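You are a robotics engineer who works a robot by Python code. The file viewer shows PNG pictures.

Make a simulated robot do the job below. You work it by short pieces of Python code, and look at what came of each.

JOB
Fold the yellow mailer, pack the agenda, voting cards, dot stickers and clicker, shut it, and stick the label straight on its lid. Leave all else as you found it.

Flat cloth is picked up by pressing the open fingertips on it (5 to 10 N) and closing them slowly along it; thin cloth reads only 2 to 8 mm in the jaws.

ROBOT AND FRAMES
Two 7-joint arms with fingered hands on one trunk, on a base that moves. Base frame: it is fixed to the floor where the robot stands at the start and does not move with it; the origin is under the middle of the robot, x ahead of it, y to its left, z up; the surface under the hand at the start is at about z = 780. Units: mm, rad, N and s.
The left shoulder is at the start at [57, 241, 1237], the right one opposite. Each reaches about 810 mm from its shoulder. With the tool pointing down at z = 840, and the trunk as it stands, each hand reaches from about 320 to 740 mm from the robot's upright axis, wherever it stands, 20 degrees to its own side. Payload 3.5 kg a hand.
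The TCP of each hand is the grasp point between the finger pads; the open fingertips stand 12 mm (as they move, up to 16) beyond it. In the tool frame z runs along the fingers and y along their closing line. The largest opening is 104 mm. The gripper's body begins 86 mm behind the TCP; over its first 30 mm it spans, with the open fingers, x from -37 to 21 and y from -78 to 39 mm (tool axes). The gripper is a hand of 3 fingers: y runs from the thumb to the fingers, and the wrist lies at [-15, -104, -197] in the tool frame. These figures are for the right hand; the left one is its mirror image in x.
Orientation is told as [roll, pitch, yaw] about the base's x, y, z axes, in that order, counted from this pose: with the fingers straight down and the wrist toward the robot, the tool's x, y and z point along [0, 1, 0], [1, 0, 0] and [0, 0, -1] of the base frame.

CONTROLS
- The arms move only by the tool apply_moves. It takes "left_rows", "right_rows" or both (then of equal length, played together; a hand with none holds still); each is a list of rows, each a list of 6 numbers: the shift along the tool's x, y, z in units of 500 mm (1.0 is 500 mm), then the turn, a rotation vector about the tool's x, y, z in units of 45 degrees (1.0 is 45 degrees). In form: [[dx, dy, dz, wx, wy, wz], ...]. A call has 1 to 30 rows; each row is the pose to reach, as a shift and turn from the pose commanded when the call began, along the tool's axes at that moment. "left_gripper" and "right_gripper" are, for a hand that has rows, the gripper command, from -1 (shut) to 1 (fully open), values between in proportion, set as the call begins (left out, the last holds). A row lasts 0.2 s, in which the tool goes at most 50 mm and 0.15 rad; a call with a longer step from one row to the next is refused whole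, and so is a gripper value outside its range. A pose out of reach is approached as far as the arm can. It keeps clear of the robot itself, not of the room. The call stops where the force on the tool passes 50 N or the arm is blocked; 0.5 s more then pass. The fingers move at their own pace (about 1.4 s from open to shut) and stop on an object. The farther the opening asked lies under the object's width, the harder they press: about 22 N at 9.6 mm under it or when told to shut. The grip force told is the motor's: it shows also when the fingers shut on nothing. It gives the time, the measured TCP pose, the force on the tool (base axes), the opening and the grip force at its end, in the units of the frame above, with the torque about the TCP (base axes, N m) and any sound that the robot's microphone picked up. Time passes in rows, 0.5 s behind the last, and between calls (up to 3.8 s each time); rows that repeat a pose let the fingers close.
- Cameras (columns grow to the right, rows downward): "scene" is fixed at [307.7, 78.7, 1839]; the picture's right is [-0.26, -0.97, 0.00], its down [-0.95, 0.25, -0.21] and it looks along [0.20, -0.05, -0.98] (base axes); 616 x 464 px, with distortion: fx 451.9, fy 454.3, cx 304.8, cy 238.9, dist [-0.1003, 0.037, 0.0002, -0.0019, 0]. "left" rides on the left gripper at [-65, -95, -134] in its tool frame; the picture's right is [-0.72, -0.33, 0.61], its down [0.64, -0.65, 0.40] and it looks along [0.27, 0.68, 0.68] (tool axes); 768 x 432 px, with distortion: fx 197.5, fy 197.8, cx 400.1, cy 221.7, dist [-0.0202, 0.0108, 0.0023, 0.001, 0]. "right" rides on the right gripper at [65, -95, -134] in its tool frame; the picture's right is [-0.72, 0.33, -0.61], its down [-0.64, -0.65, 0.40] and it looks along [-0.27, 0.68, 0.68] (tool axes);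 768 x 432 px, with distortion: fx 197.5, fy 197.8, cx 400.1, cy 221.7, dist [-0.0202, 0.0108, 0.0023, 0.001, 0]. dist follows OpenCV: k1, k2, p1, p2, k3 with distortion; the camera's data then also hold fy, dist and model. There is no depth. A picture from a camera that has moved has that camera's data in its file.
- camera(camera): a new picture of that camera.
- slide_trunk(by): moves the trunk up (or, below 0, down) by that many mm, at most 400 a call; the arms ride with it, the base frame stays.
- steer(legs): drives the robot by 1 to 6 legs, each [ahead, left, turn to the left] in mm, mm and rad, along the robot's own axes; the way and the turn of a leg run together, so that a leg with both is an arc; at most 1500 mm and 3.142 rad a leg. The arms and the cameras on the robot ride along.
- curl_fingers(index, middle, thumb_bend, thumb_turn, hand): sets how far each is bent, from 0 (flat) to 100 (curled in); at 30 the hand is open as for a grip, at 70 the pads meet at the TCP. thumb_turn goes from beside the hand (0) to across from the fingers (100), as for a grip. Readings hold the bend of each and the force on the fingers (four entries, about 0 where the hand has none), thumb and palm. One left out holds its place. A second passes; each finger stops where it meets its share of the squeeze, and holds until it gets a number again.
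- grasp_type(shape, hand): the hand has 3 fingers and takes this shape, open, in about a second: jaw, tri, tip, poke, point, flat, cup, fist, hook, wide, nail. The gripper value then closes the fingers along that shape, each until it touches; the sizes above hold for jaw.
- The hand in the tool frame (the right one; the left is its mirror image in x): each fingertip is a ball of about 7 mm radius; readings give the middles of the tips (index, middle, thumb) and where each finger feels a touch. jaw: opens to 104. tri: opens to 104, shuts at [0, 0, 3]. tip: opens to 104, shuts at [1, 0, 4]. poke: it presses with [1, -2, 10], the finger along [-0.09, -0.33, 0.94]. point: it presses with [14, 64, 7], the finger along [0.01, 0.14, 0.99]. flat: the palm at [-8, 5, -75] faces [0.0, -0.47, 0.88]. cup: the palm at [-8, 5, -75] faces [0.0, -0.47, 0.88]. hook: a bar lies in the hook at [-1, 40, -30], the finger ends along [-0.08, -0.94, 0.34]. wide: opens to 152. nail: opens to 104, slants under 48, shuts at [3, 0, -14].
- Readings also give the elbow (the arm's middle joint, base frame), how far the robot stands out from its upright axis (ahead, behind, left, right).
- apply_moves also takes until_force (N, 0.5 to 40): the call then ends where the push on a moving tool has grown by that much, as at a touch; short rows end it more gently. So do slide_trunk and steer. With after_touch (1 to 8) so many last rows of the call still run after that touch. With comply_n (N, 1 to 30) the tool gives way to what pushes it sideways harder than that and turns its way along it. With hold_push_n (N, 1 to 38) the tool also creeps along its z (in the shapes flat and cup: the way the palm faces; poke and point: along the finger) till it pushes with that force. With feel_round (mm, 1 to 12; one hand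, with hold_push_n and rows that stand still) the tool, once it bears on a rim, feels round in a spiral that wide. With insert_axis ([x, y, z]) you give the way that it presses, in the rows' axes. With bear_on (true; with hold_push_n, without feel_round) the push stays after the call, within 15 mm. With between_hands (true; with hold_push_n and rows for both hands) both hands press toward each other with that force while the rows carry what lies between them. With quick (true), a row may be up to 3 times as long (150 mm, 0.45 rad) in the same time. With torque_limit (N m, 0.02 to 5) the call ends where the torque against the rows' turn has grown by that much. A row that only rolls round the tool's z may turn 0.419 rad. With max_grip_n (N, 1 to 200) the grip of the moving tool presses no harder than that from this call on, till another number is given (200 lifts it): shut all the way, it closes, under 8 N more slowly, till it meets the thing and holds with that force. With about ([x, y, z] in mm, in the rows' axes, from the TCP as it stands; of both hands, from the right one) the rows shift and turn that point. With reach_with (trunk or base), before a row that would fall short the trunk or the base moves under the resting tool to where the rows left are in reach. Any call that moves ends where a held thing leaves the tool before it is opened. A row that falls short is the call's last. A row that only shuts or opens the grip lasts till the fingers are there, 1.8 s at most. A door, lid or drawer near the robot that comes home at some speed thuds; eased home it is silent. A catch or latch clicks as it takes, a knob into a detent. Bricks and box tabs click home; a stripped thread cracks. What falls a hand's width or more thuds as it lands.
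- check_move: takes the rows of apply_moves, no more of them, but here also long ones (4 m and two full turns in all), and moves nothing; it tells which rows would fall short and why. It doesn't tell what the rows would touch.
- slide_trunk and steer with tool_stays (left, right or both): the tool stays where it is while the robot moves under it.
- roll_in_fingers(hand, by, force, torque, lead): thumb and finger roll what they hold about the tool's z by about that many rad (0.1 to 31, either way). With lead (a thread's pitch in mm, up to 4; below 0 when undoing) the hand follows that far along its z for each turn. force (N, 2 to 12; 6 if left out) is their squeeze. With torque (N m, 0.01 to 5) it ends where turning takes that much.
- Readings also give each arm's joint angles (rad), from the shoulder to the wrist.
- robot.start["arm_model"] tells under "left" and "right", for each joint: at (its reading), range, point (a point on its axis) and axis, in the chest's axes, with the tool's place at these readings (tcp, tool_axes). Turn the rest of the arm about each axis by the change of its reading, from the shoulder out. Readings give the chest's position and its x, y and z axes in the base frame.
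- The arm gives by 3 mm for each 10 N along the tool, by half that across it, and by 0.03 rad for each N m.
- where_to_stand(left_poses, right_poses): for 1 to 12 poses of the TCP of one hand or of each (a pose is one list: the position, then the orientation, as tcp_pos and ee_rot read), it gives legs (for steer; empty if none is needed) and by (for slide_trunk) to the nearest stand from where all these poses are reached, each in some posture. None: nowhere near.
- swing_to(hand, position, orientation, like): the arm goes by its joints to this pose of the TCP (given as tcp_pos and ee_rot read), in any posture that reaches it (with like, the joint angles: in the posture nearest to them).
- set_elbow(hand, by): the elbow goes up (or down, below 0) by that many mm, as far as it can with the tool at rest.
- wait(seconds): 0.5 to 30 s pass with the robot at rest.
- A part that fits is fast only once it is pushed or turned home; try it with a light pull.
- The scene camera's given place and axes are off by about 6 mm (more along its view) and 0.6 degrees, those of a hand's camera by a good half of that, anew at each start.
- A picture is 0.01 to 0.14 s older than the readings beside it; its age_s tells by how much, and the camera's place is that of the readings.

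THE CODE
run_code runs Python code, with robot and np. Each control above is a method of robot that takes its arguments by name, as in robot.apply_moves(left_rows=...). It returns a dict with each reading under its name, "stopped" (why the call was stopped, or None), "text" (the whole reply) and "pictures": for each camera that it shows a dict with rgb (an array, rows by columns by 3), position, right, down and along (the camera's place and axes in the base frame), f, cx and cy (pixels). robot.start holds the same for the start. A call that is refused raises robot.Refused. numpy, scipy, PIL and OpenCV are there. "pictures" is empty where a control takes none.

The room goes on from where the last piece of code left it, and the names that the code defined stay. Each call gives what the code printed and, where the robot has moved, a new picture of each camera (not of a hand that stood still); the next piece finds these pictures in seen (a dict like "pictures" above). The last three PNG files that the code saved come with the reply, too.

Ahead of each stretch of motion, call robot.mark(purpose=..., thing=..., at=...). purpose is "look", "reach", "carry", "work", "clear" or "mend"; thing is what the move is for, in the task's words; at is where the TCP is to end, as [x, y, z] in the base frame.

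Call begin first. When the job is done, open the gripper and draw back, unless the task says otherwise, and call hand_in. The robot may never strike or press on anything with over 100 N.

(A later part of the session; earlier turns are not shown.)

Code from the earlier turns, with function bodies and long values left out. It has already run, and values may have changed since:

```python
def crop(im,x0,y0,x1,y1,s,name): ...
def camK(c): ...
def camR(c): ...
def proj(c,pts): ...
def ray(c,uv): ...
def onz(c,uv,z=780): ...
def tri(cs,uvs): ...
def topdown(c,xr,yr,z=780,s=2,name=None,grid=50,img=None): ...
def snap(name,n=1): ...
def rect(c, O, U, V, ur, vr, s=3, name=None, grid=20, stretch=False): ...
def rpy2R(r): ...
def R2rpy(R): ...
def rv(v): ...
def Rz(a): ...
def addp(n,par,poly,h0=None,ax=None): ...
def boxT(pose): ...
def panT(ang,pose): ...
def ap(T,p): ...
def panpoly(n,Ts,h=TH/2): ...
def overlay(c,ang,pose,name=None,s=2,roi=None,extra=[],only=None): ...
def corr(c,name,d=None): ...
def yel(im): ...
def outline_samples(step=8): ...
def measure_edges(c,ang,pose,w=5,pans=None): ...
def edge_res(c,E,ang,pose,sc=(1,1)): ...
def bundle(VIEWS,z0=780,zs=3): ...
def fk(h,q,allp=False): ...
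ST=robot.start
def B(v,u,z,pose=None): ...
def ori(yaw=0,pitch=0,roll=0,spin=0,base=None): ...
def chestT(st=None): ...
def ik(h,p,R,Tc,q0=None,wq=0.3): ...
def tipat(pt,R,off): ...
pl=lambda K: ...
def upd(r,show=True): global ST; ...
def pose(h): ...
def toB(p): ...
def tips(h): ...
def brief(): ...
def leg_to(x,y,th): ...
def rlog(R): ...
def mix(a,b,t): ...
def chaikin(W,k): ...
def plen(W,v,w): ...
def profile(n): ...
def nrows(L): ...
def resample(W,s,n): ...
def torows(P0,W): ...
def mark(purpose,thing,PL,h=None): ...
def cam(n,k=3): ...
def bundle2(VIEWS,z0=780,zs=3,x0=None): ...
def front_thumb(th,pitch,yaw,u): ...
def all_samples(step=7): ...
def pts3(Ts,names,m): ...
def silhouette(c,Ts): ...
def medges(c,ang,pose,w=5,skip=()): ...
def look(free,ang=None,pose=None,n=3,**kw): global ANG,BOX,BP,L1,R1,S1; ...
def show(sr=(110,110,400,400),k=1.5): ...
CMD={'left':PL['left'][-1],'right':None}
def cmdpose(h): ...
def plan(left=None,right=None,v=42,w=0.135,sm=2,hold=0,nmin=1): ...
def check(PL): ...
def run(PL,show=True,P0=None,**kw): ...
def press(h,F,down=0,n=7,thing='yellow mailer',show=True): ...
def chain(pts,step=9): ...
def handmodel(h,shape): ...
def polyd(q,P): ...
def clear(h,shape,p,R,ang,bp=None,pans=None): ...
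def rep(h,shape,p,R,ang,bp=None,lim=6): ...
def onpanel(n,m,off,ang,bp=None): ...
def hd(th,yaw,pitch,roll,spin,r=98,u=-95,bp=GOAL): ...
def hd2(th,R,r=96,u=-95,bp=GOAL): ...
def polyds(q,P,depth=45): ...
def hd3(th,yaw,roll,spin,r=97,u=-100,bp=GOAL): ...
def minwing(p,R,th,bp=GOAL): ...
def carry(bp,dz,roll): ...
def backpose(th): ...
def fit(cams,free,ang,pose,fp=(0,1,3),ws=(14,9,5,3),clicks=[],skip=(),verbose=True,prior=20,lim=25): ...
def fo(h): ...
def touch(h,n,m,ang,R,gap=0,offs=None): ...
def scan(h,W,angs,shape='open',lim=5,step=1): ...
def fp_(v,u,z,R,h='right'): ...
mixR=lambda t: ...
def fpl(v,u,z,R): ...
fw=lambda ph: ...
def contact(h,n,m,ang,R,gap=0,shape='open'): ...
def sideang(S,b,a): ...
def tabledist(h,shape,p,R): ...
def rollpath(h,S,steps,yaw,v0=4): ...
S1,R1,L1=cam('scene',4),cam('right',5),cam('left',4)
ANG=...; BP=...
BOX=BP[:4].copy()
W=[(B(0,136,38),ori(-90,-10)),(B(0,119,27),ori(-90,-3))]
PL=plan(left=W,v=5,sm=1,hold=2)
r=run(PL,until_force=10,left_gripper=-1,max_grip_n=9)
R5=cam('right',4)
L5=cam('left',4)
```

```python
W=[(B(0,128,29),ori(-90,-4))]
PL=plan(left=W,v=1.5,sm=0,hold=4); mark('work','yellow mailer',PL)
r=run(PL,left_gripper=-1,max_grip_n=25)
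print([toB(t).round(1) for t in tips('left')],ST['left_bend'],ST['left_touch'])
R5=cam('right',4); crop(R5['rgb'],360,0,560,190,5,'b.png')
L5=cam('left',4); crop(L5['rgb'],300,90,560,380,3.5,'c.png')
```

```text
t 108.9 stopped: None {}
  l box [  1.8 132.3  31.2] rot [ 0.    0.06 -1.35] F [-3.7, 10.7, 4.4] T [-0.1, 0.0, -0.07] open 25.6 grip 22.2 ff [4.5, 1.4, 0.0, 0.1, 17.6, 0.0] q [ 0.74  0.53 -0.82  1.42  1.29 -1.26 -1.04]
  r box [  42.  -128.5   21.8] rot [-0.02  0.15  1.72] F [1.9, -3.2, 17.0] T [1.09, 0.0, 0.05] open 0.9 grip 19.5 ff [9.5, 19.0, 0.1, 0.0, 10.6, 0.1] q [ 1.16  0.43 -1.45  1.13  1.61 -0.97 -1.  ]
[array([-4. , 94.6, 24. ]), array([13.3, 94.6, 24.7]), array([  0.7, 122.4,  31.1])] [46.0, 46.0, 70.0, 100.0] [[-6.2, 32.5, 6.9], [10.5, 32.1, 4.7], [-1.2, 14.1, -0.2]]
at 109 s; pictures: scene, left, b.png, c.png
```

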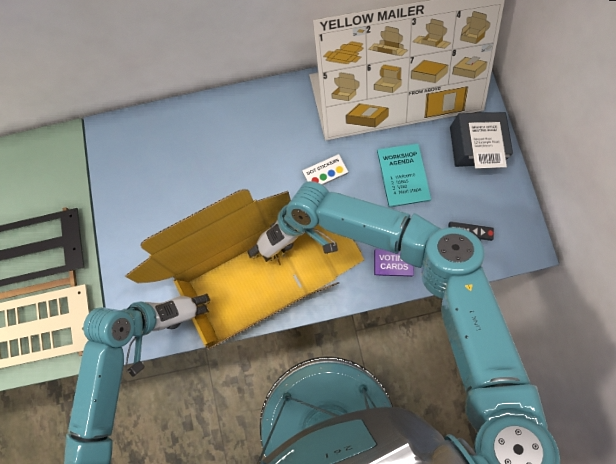

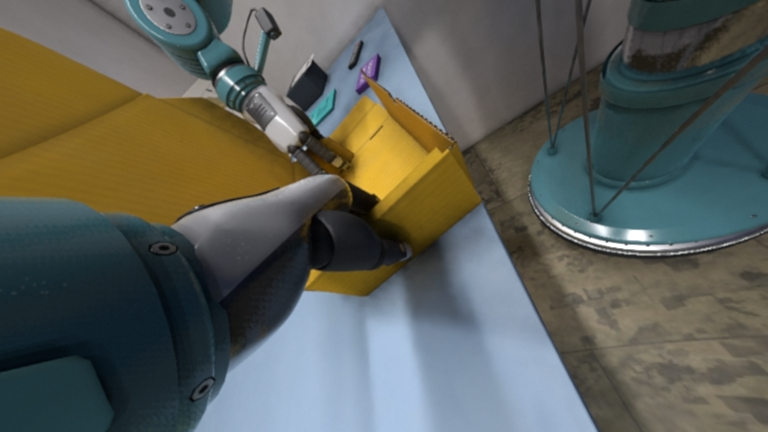

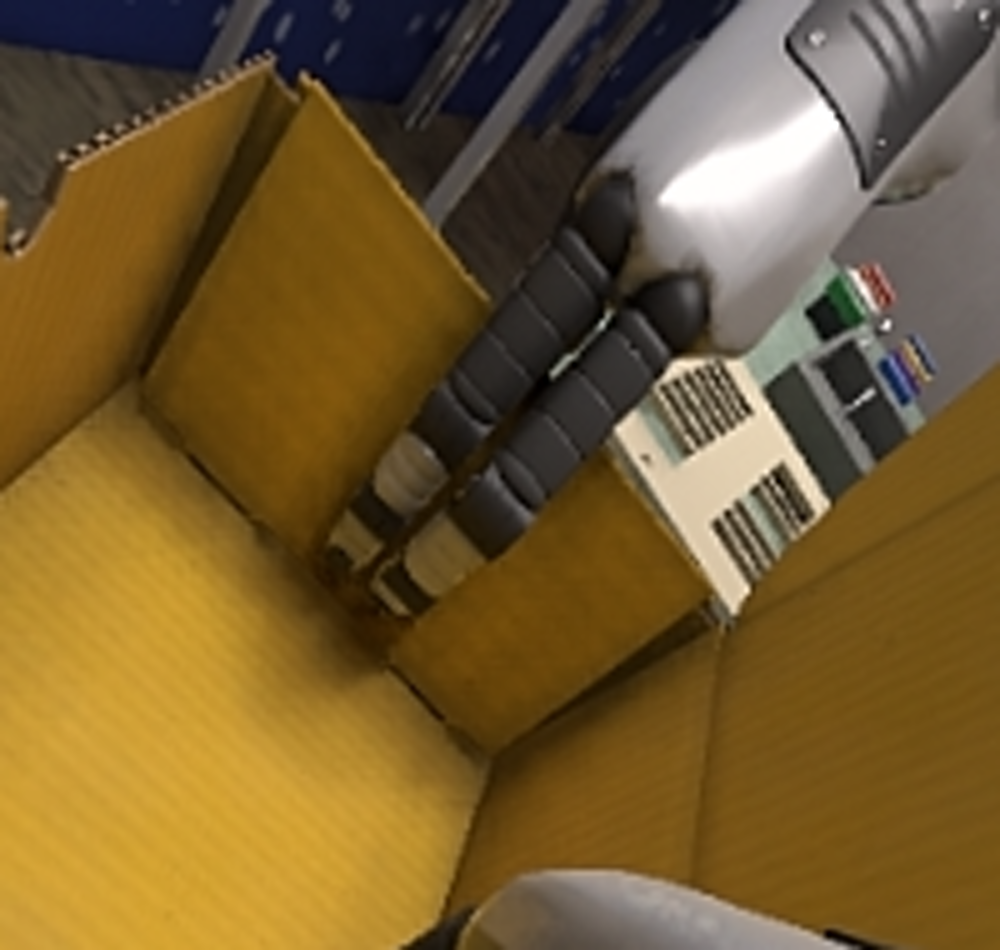

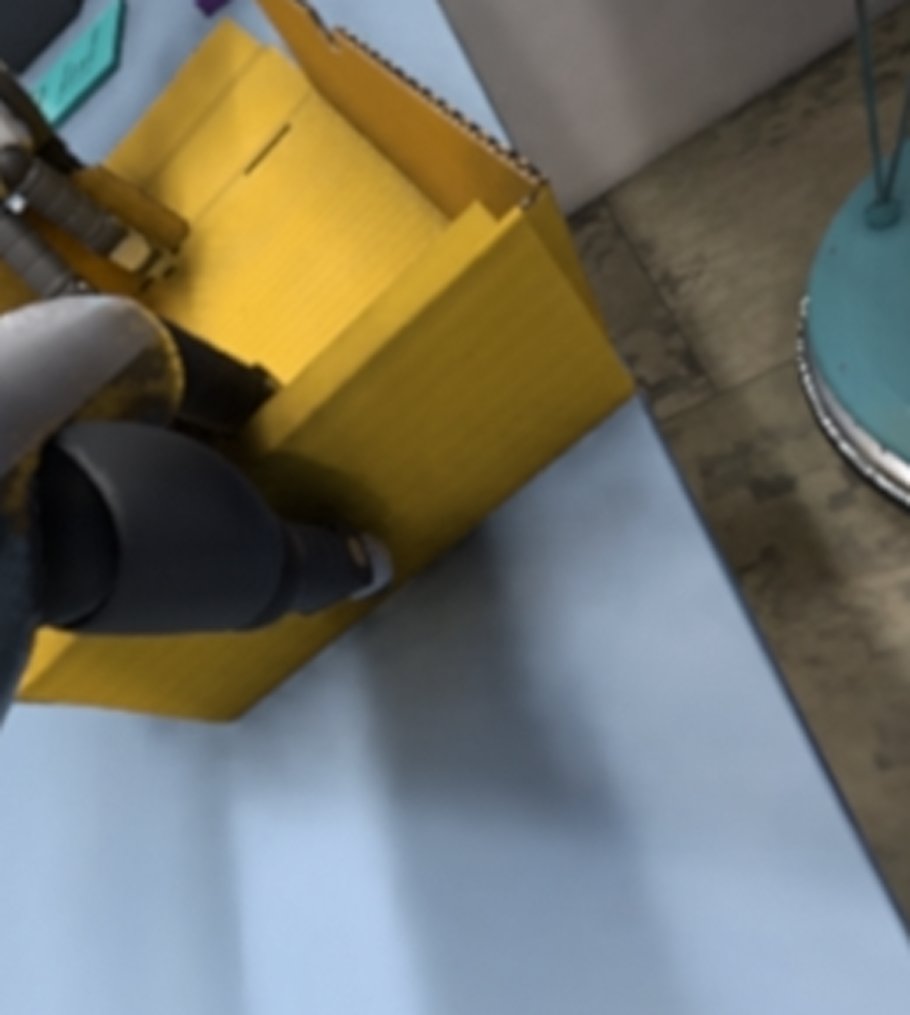

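```python
W=[(B(1,139,26),ori(-90,-4))]
PL=plan(left=W,v=2.2,sm=0,hold=2); mark('work','yellow mailer',PL)
r=run(PL)
print([toB(t).round(1) for t in tips('left')],ST['left_bend'],ST['left_touch'])
R5=cam('right',4); crop(R5['rgb'],360,0,560,190,5,'b.png')
L5=cam('left',4); crop(L5['rgb'],300,90,560,380,3.5,'c.png')
```

```text
t 110.7 stopped: None {}
  l box [  1.9 136.9  29.1] rot [-0.    0.05 -1.36] F [-2.1, 0.1, 2.5] T [-0.08, -0.03, -0.01] open 22.8 grip 22.1 ff [7.5, 3.5, 0.1, 0.0, 12.0, 0.0] q [ 0.74  0.54 -0.8   1.42  1.31 -1.26 -1.07]
  r box [  41.8 -128.8   21.7] rot [-0.01  0.15  1.72] F [1.1, -3.4, 17.5] T [1.11, -0.01, 0.07] open 0.9 grip 19.4 ff [9.4, 19.2, 0.0, 0.1, 10.5, 0.0] q [ 1.16  0.43 -1.45  1.13  1.61 -0.97 -1.  ]
[array([ -4.7, 100. ,  23.7]), array([12.7, 99.9, 24.8]), array([  0.5, 121.9,  30.4])] [47.0, 47.0, 71.0, 100.0] [[-5.4, 33.3, 5.5], [10.3, 31.5, 3.4], [-0.6, 18.4, -1.8]]
at 111 s; pictures: scene, left, b.png, c.png
```

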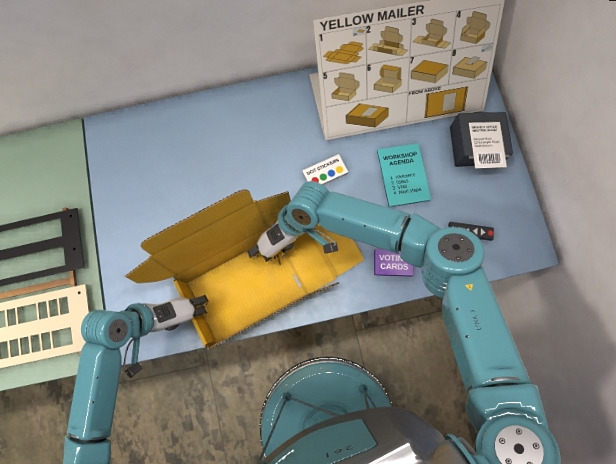

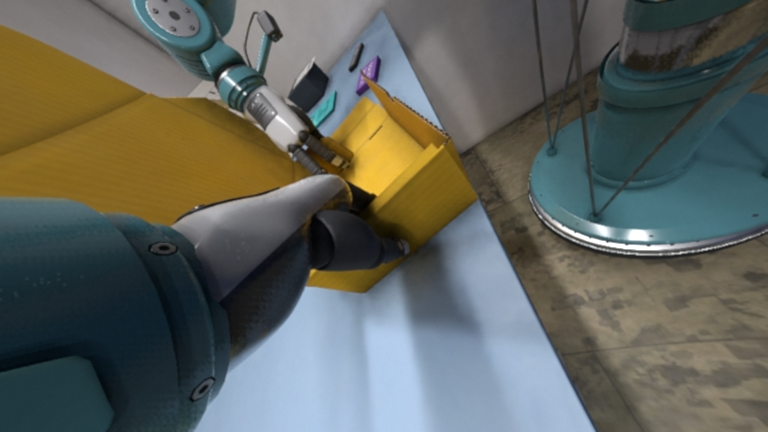

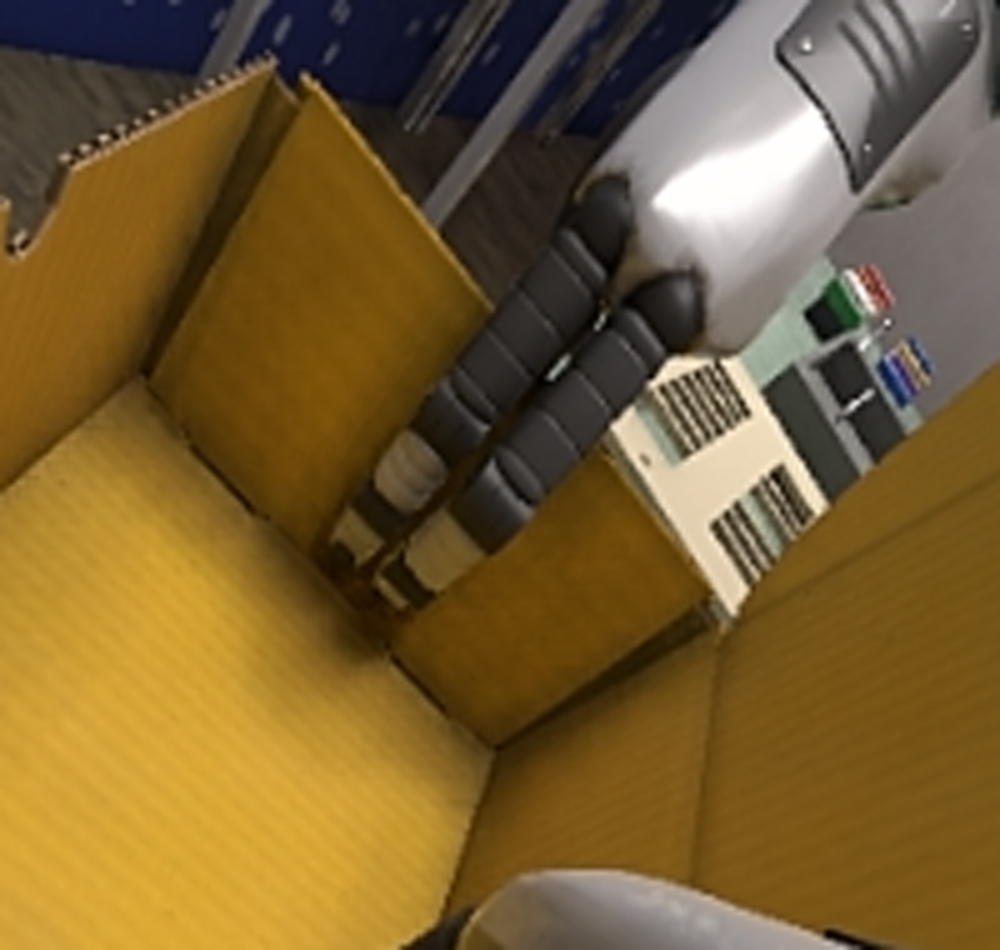

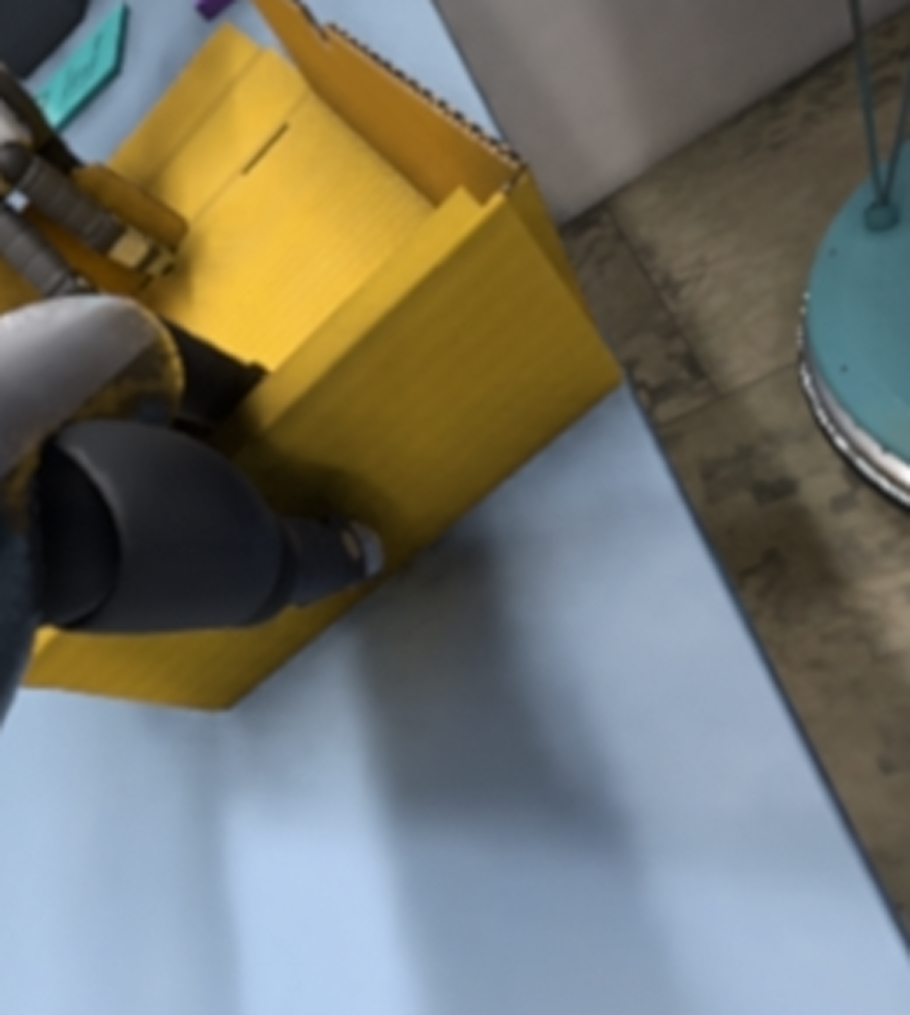

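```python
W=[(B(1,140,16),ori(-90,-4))]
PL=plan(left=W,v=2.2,sm=0,hold=1); mark('work','yellow mailer',PL)
r=run(PL,until_force=25)
print([toB(t).round(1) for t in tips('left')],ST['left_bend'],ST['left_touch'])
R5=cam('right',4); crop(R5['rgb'],360,0,560,190,5,'b.png')
L5=cam('left',4); crop(L5['rgb'],300,90,560,380,3.5,'c.png')
```

```text
t 112.9 stopped: None {}
  l box [  1.8 137.8  24. ] rot [ 0.01  0.05 -1.35] F [-1.9, 1.1, 18.5] T [-0.57, -0.07, -0.09] open 21.3 grip 22.2 ff [9.6, 4.1, 0.0, 0.1, 14.5, 0.1] q [ 0.73  0.54 -0.8   1.4   1.31 -1.24 -1.09]
  r box [  41.6 -129.    21.7] rot [-0.01  0.15  1.72] F [2.7, -3.1, 16.8] T [1.09, 0.01, 0.04] open 0.9 grip 19.2 ff [9.5, 18.7, 0.0, 0.0, 10.4, 0.0] q [ 1.16  0.43 -1.45  1.12  1.6  -0.97 -1.  ]
[array([ -4. , 103.7,  18.2]), array([ 12.3, 102. ,  20.6]), array([  0.8, 121.9,  25.8])] [48.0, 49.0, 71.0, 100.0] [[-5.5, 31.0, 4.2], [10.0, 30.1, 3.6], [-0.5, 20.7, -2.4]]
at 113 s; pictures: scene, left, b.png, c.png
```

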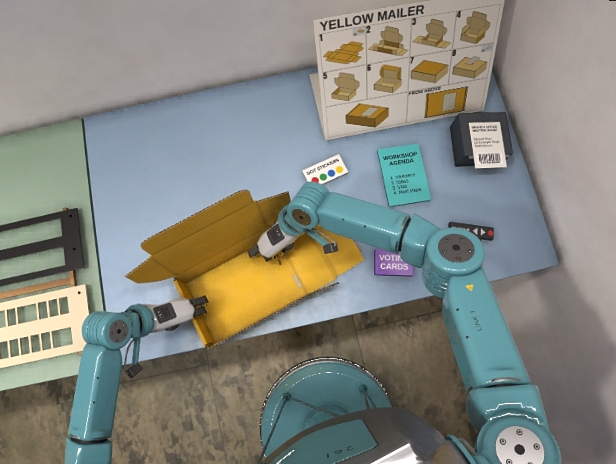

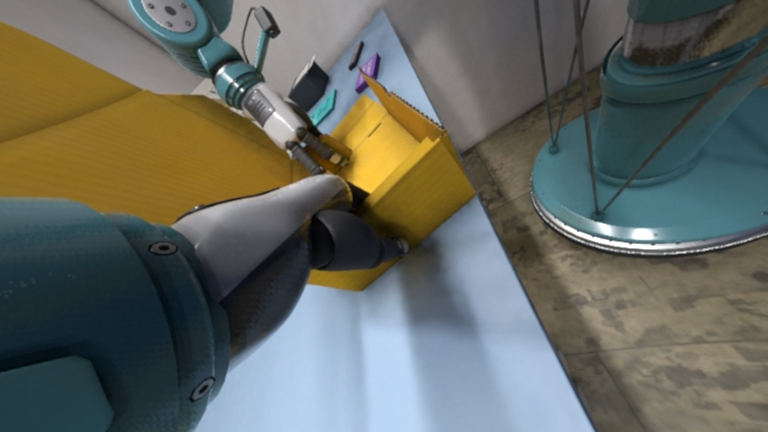

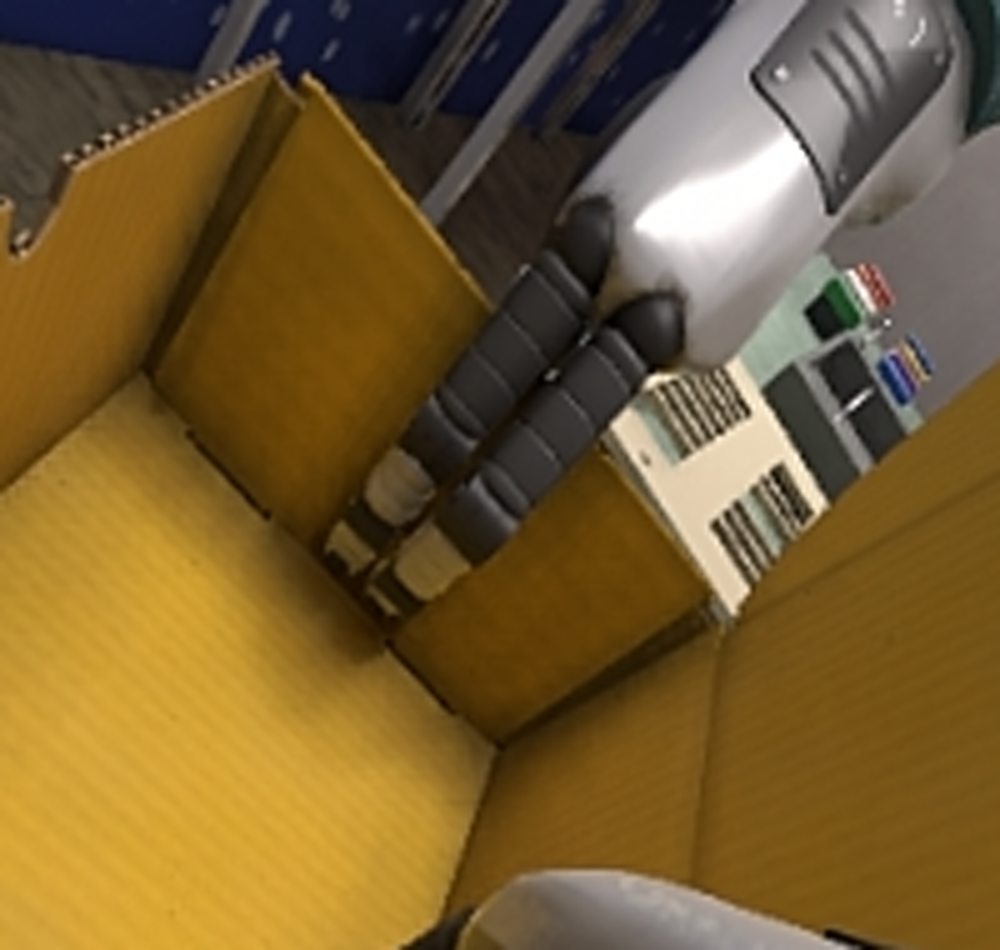

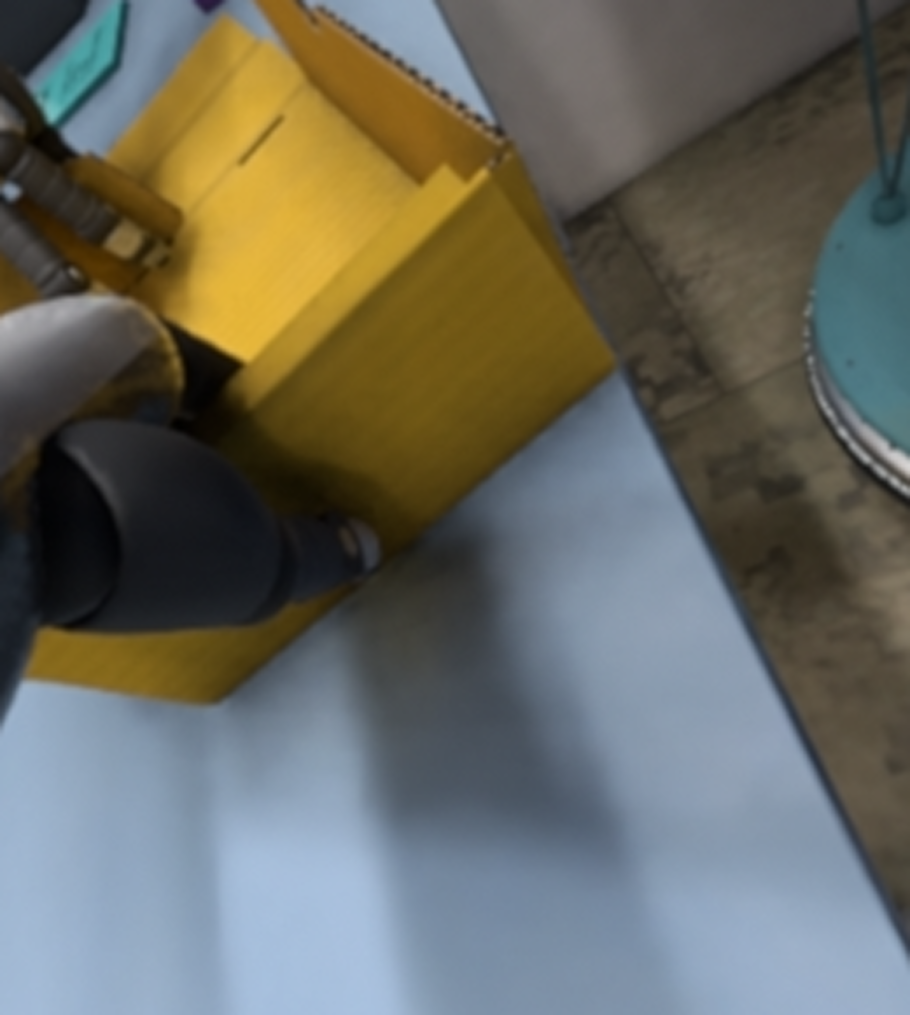

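```python
print(r['text'][-400:])
S1,R1,L1=cam('scene',4),cam('right',8),cam('left',6)
ANG,BP=fit([S1,R1,L1],['sideL','stripL','front','back'],{**ANG,'sideL':91,'stripL':75,'inL':106,'front':86},BOX,skip=('feL','beL','beR','feR','inL'),ws=(9,6,4,3),lim=35)
BOX=BP[:4].copy()
crop(R1['rgb'],380,60,475,160,10,'a.png'); overlay(R1,{**ANG,'stripL':90,'inL':90,'sideL':90},BP,'b.png',5,(360,0,560,190)); overlay(L1,{**ANG,'stripL':90,'inL':90,'sideL':90},BP,'c.png',5,(290,100,490,310),only=('floor','front','sideL','stripL','back'))
print([toB(t).round(1) for t in tips('left')])
```

```text
.428, -1.447, 1.124, 1.604, -0.97, -0.998]
right_elbow: [354.4, -170.8, 1096.3]
left joints allow a turn about the tool's z of: [2.094, -2.618]
trunk travel left (down, up): [-333.0, 421.0]
robot x, y, heading: [-17.3, 101.7, 0.194]
stands out: [573.0, 240.0, 455.0, 409.0]
chest position: [20.6, 109.3, 1237.6]
chest axes: [[0.977, 0.1881, -0.1003], [-0.189, 0.982, 0.0004], [0.0985, 0.0186, 0.995]]
n [228, 70, 127] med 0.56 pose [445.076 202.232 780.784   0.229   0.      0.   ] {'sideL': (89.0, 0.3), 'stripL': (72.3, 2.3), 'front': (85.5, 0.2), 'back': (84.8, 0.1)}
[array([ -4. , 110.4,  18.2]), array([ 12.3, 108.5,  20.6]), array([  0.9, 128.5,  25.8])]
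at 113 s; pictures: a.png, b.png, c.png
```

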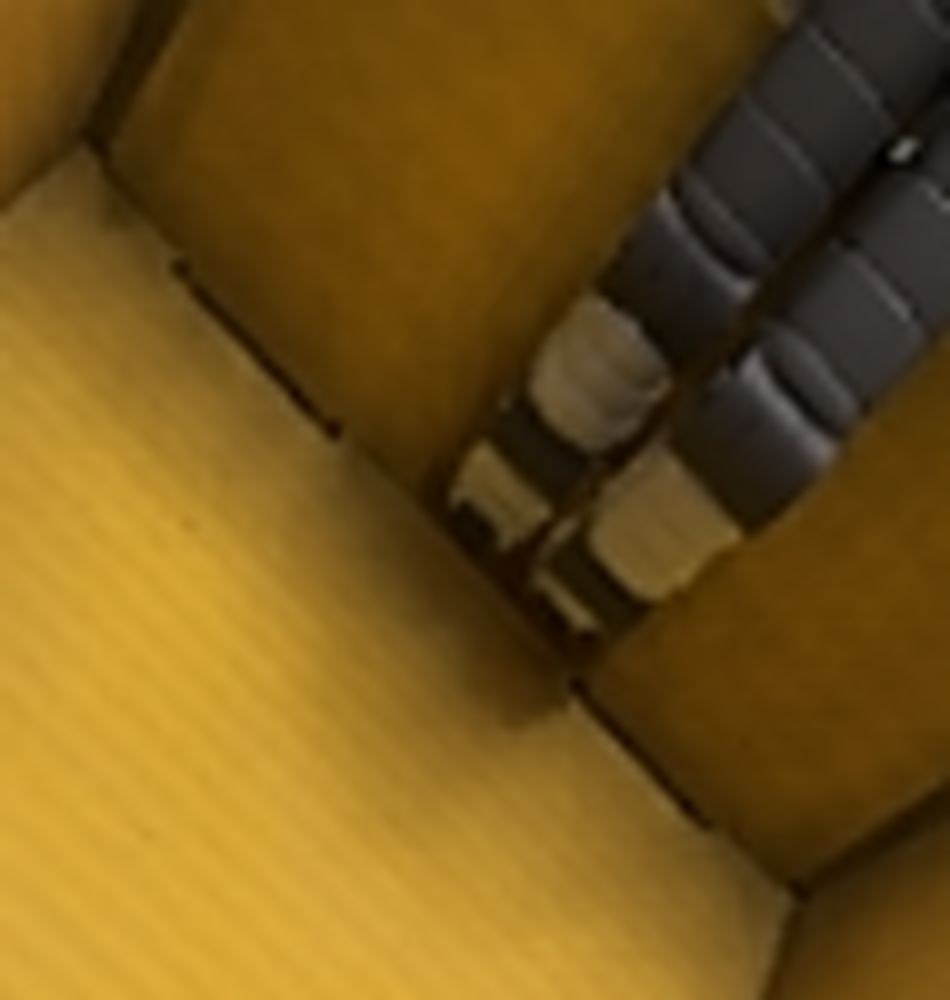

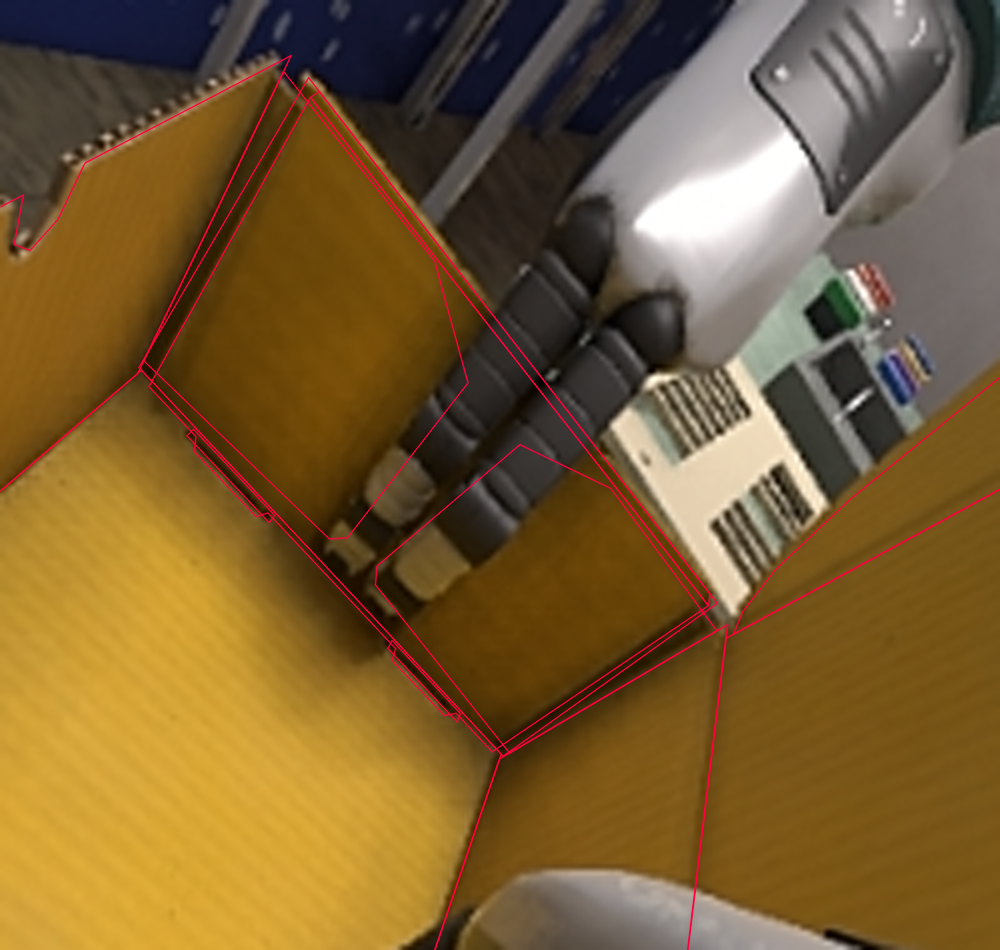

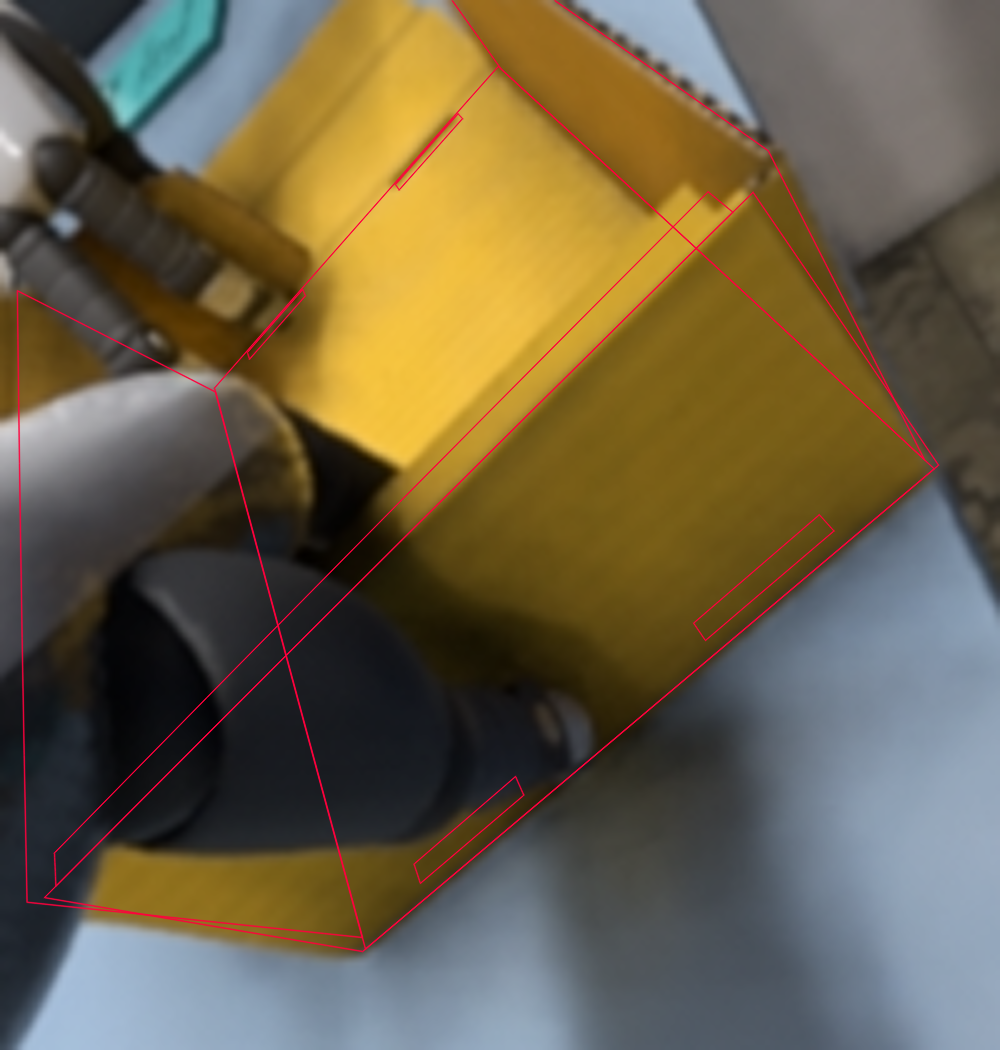

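```python
ANG.update(stripL=72,inL=109)
p0,R0=pose('right')
Rp=ori(88,8)
W=[(p0+[0,0,4],R0),(B(38,-118,75),ori(86,-6)),(B(5,-70,112),ori(87,0)),fp_(-54,95,106,Rp),fp_(-54,117.3,100,Rp),fp_(-54,117.3,93,Rp)]
PL=plan(right=W); print(check(PL))
for p,R in PL['right']: print(toB(p).round(0),rep('right','open',p,R,{**ANG,'beR':80},BOX,8))
def handdist(pl,Rl,pr,Rr,sl='open',sr='open'):
    A,NA=handmodel('left',sl); Bq,NB=handmodel('right',sr); a=pl+A[:,:3]@Rl.T; b=pr+Bq[:,:3]@Rr.T
    d=np.linalg.norm(a[:,None]-b[None],axis=2)-A[:,3][:,None]-Bq[:,3][None]; i,j=np.unravel_index(d.argmin(),d.shape); return round(float(d.min()),1),NA[i],NB[j]
print(handdist(*pose('left'),*fp_(-54,117.3,85,Rp)))
```

```text
9 rows; every row is in reach
[  40. -122.   32.] {}
[  37. -117.   63.] {}
[ 24. -98.  91.] {}
[  5. -69. 105.] {}
[-14. -38. 108.] {}
[-33.  -7. 106.] {}
[-51.  26. 102.] {}
[-59.  51.  97.] {}
[-59.  59.  88.] {'stripL/index': 6.9, 'stripL/middle': 5.9, 'inL/index': 6.9, 'inL/middle': 5.9}
(18.0, np.str_('index'), np.str_('middle'))
at 113 s; pictures: scene
```

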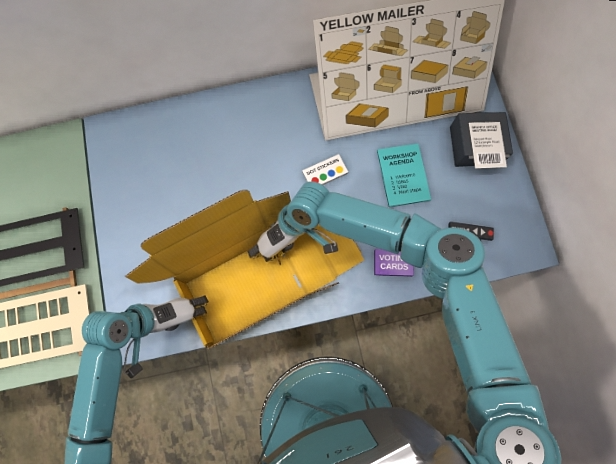

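```python
PL['right']=[(p0+[0,0,2],R0)]+PL['right']
mark('reach','yellow mailer',PL)
r=run(PL,right_gripper=1)
print([toB(t).round(1) for t in tips('right')])
S1,R1,L1=cam('scene',4),cam('right',5),cam('left',4)
ANG,BP=fit([S1,R1,L1],['sideL','stripL','front','back'],{**ANG,'beR':80},BOX,skip=('feL','beL','beR','feR','inL'),ws=(9,6,4,3),lim=35)
crop(R1['rgb'],300,40,560,330,3.5,'a.png'); overlay(R1,ANG,BP,'b.png',3.5,(300,40,560,330)); overlay(L1,ANG,BP,'c.png',5,(290,60,490,270),only=('floor','front','sideL','stripL','back'))
```

```text
t 115.3 stopped: None {}
  l box [  2.3 144.7  23.5] rot [ 0.    0.05 -1.35] F [-3.1, -0.2, 17.8] T [-0.55, -0.08, -0.07] open 21.3 grip 22.6 ff [9.4, 3.9, 0.1, 0.0, 14.5, 0.0] q [ 0.73  0.54 -0.8   1.4   1.31 -1.24 -1.09]
  r box [-63.5  54.6  83. ] rot [ 0.01 -0.12  1.76] F [-0.5, 0.0, 0.7] T [0.03, -0.01, 0.01] open 101.7 grip 0.1 ff [0.0, 0.3, 0.1, 0.0, 0.0, 0.0] q [ 1.12  0.35 -1.47  1.59  1.4  -0.78 -0.5 ]
[array([-67.7, 112.1,  87.4]), array([-50.7, 113.4,  86.3]), array([-65.5,  -4. ,  74.1])]
n [223, 26, 51] med 0.39 pose [444.492 201.496 780.784   0.224   0.      0.   ] {'sideL': (89.3, 0.4), 'stripL': (72.0, 20.0), 'front': (86.1, 0.2), 'back': (84.7, 0.1)}
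at 115 s; pictures: scene, right, a.png, b.png, c.png
```

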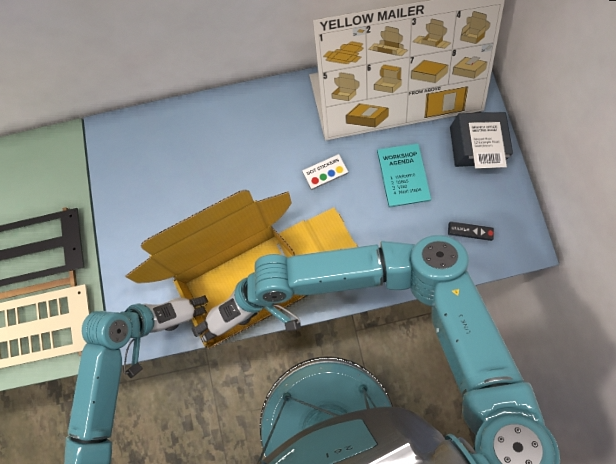

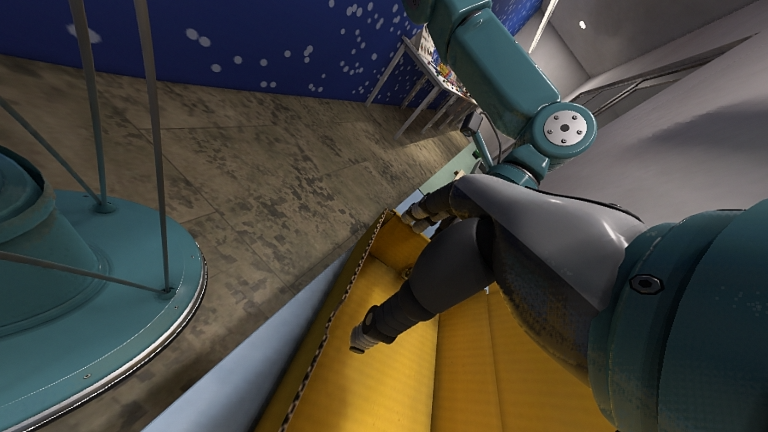

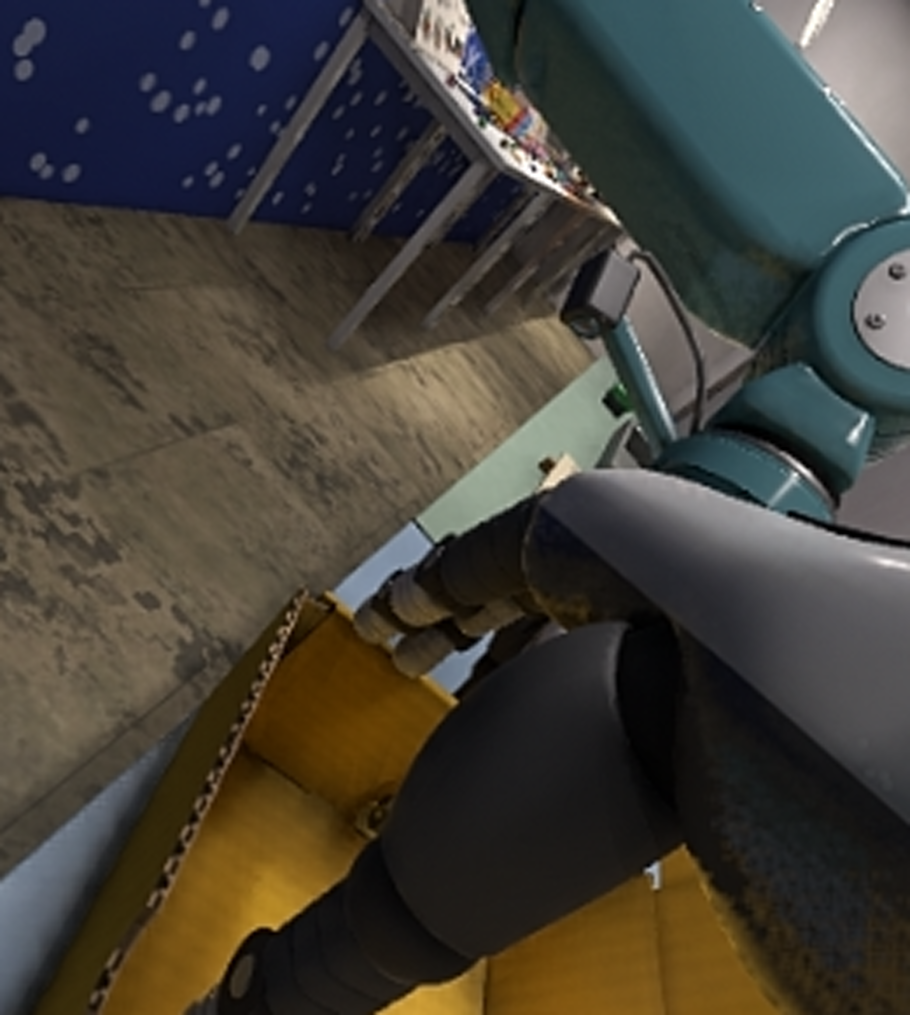

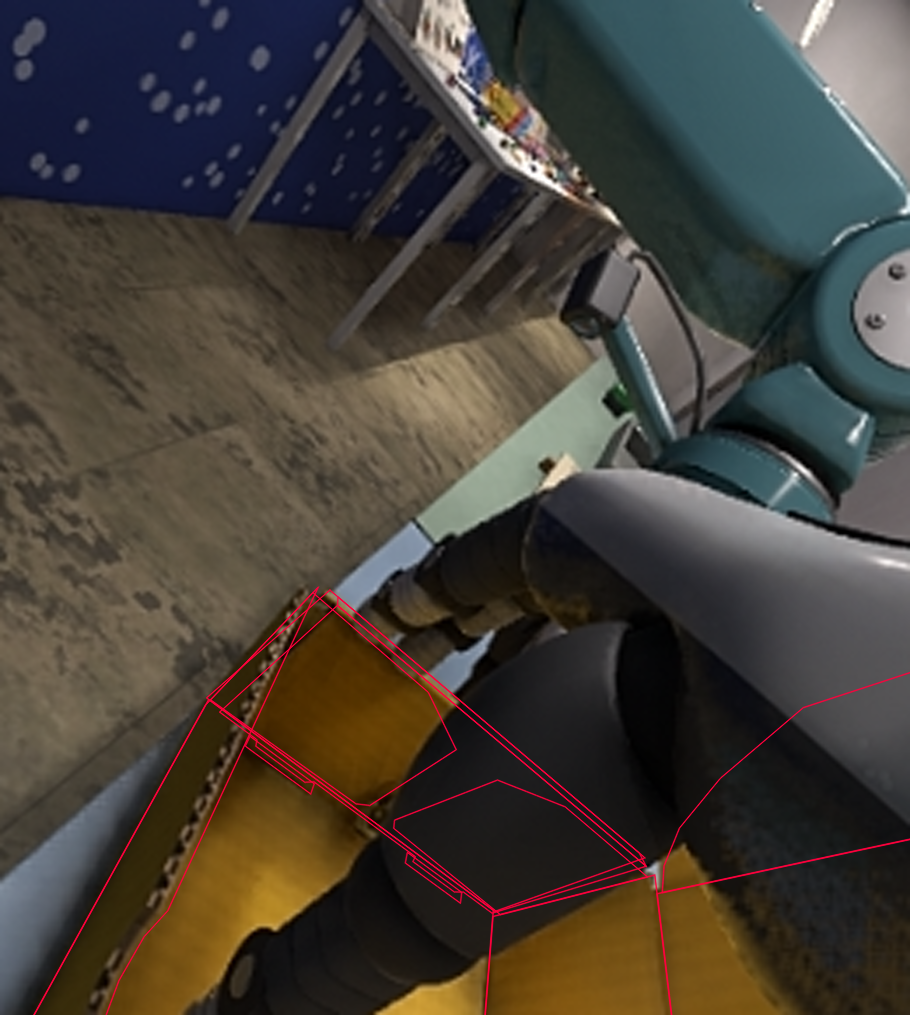

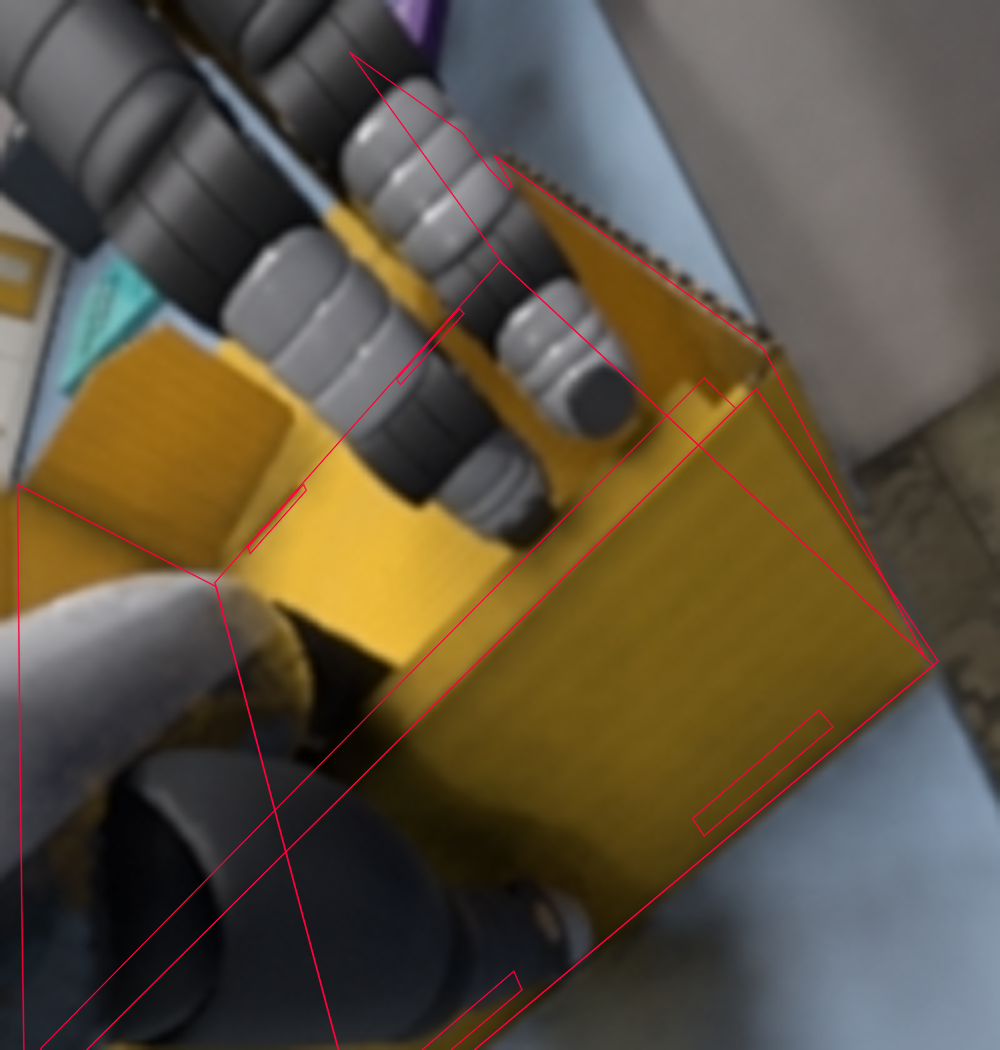

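```python
CMD['right']=None; BOX=BP[:4].copy()
p0,R0=pose('right'); c=toB(tips('right')[:2].mean(0)); print(c)
d=lambda v,u,z: B(v,u,z)-B(0,0,0)
du=117.2-c[1]
W=[(p0+d(2,du*0.6,2.5),R0),(p0+d(3,du,1.5),R0),(p0+d(3,du,-3),R0),(p0+d(3,du,-16),R0)]
PL=plan(right=W,v=3,sm=0,hold=1); mark('work','yellow mailer',PL)
r=run(PL,until_force=28)
print([toB(t).round(1) for t in tips('right')])
L5=cam('left',4); crop(L5['rgb'],290,60,490,270,5,'c.png')
```

```text
[-59.077 113.008  86.889]
t 118.1 stopped: None {}
  l box [  1.8 146.8  23.8] rot [ 0.01  0.05 -1.35] F [-2.8, 0.4, 17.1] T [-0.52, -0.08, -0.08] open 21.3 grip 21.6 ff [9.2, 3.8, 0.1, 0.0, 13.9, 0.0] q [ 0.73  0.54 -0.8   1.4   1.31 -1.24 -1.09]
  r box [-57.8  62.7  76.5] rot [ 0.   -0.17  1.77] F [-1.5, -0.4, 16.9] T [0.96, 0.06, 0.05] open 100.8 grip 0.2 ff [3.4, 11.2, 0.0, 0.0, 0.0, 0.1] q [ 1.09  0.33 -1.46  1.54  1.43 -0.74 -0.57]
[array([-62.8, 120.1,  84. ]), array([-45.3, 122.5,  82.5]), array([-59.5,   4.2,  64.5])]
at 118 s; pictures: scene, right, c.png
```

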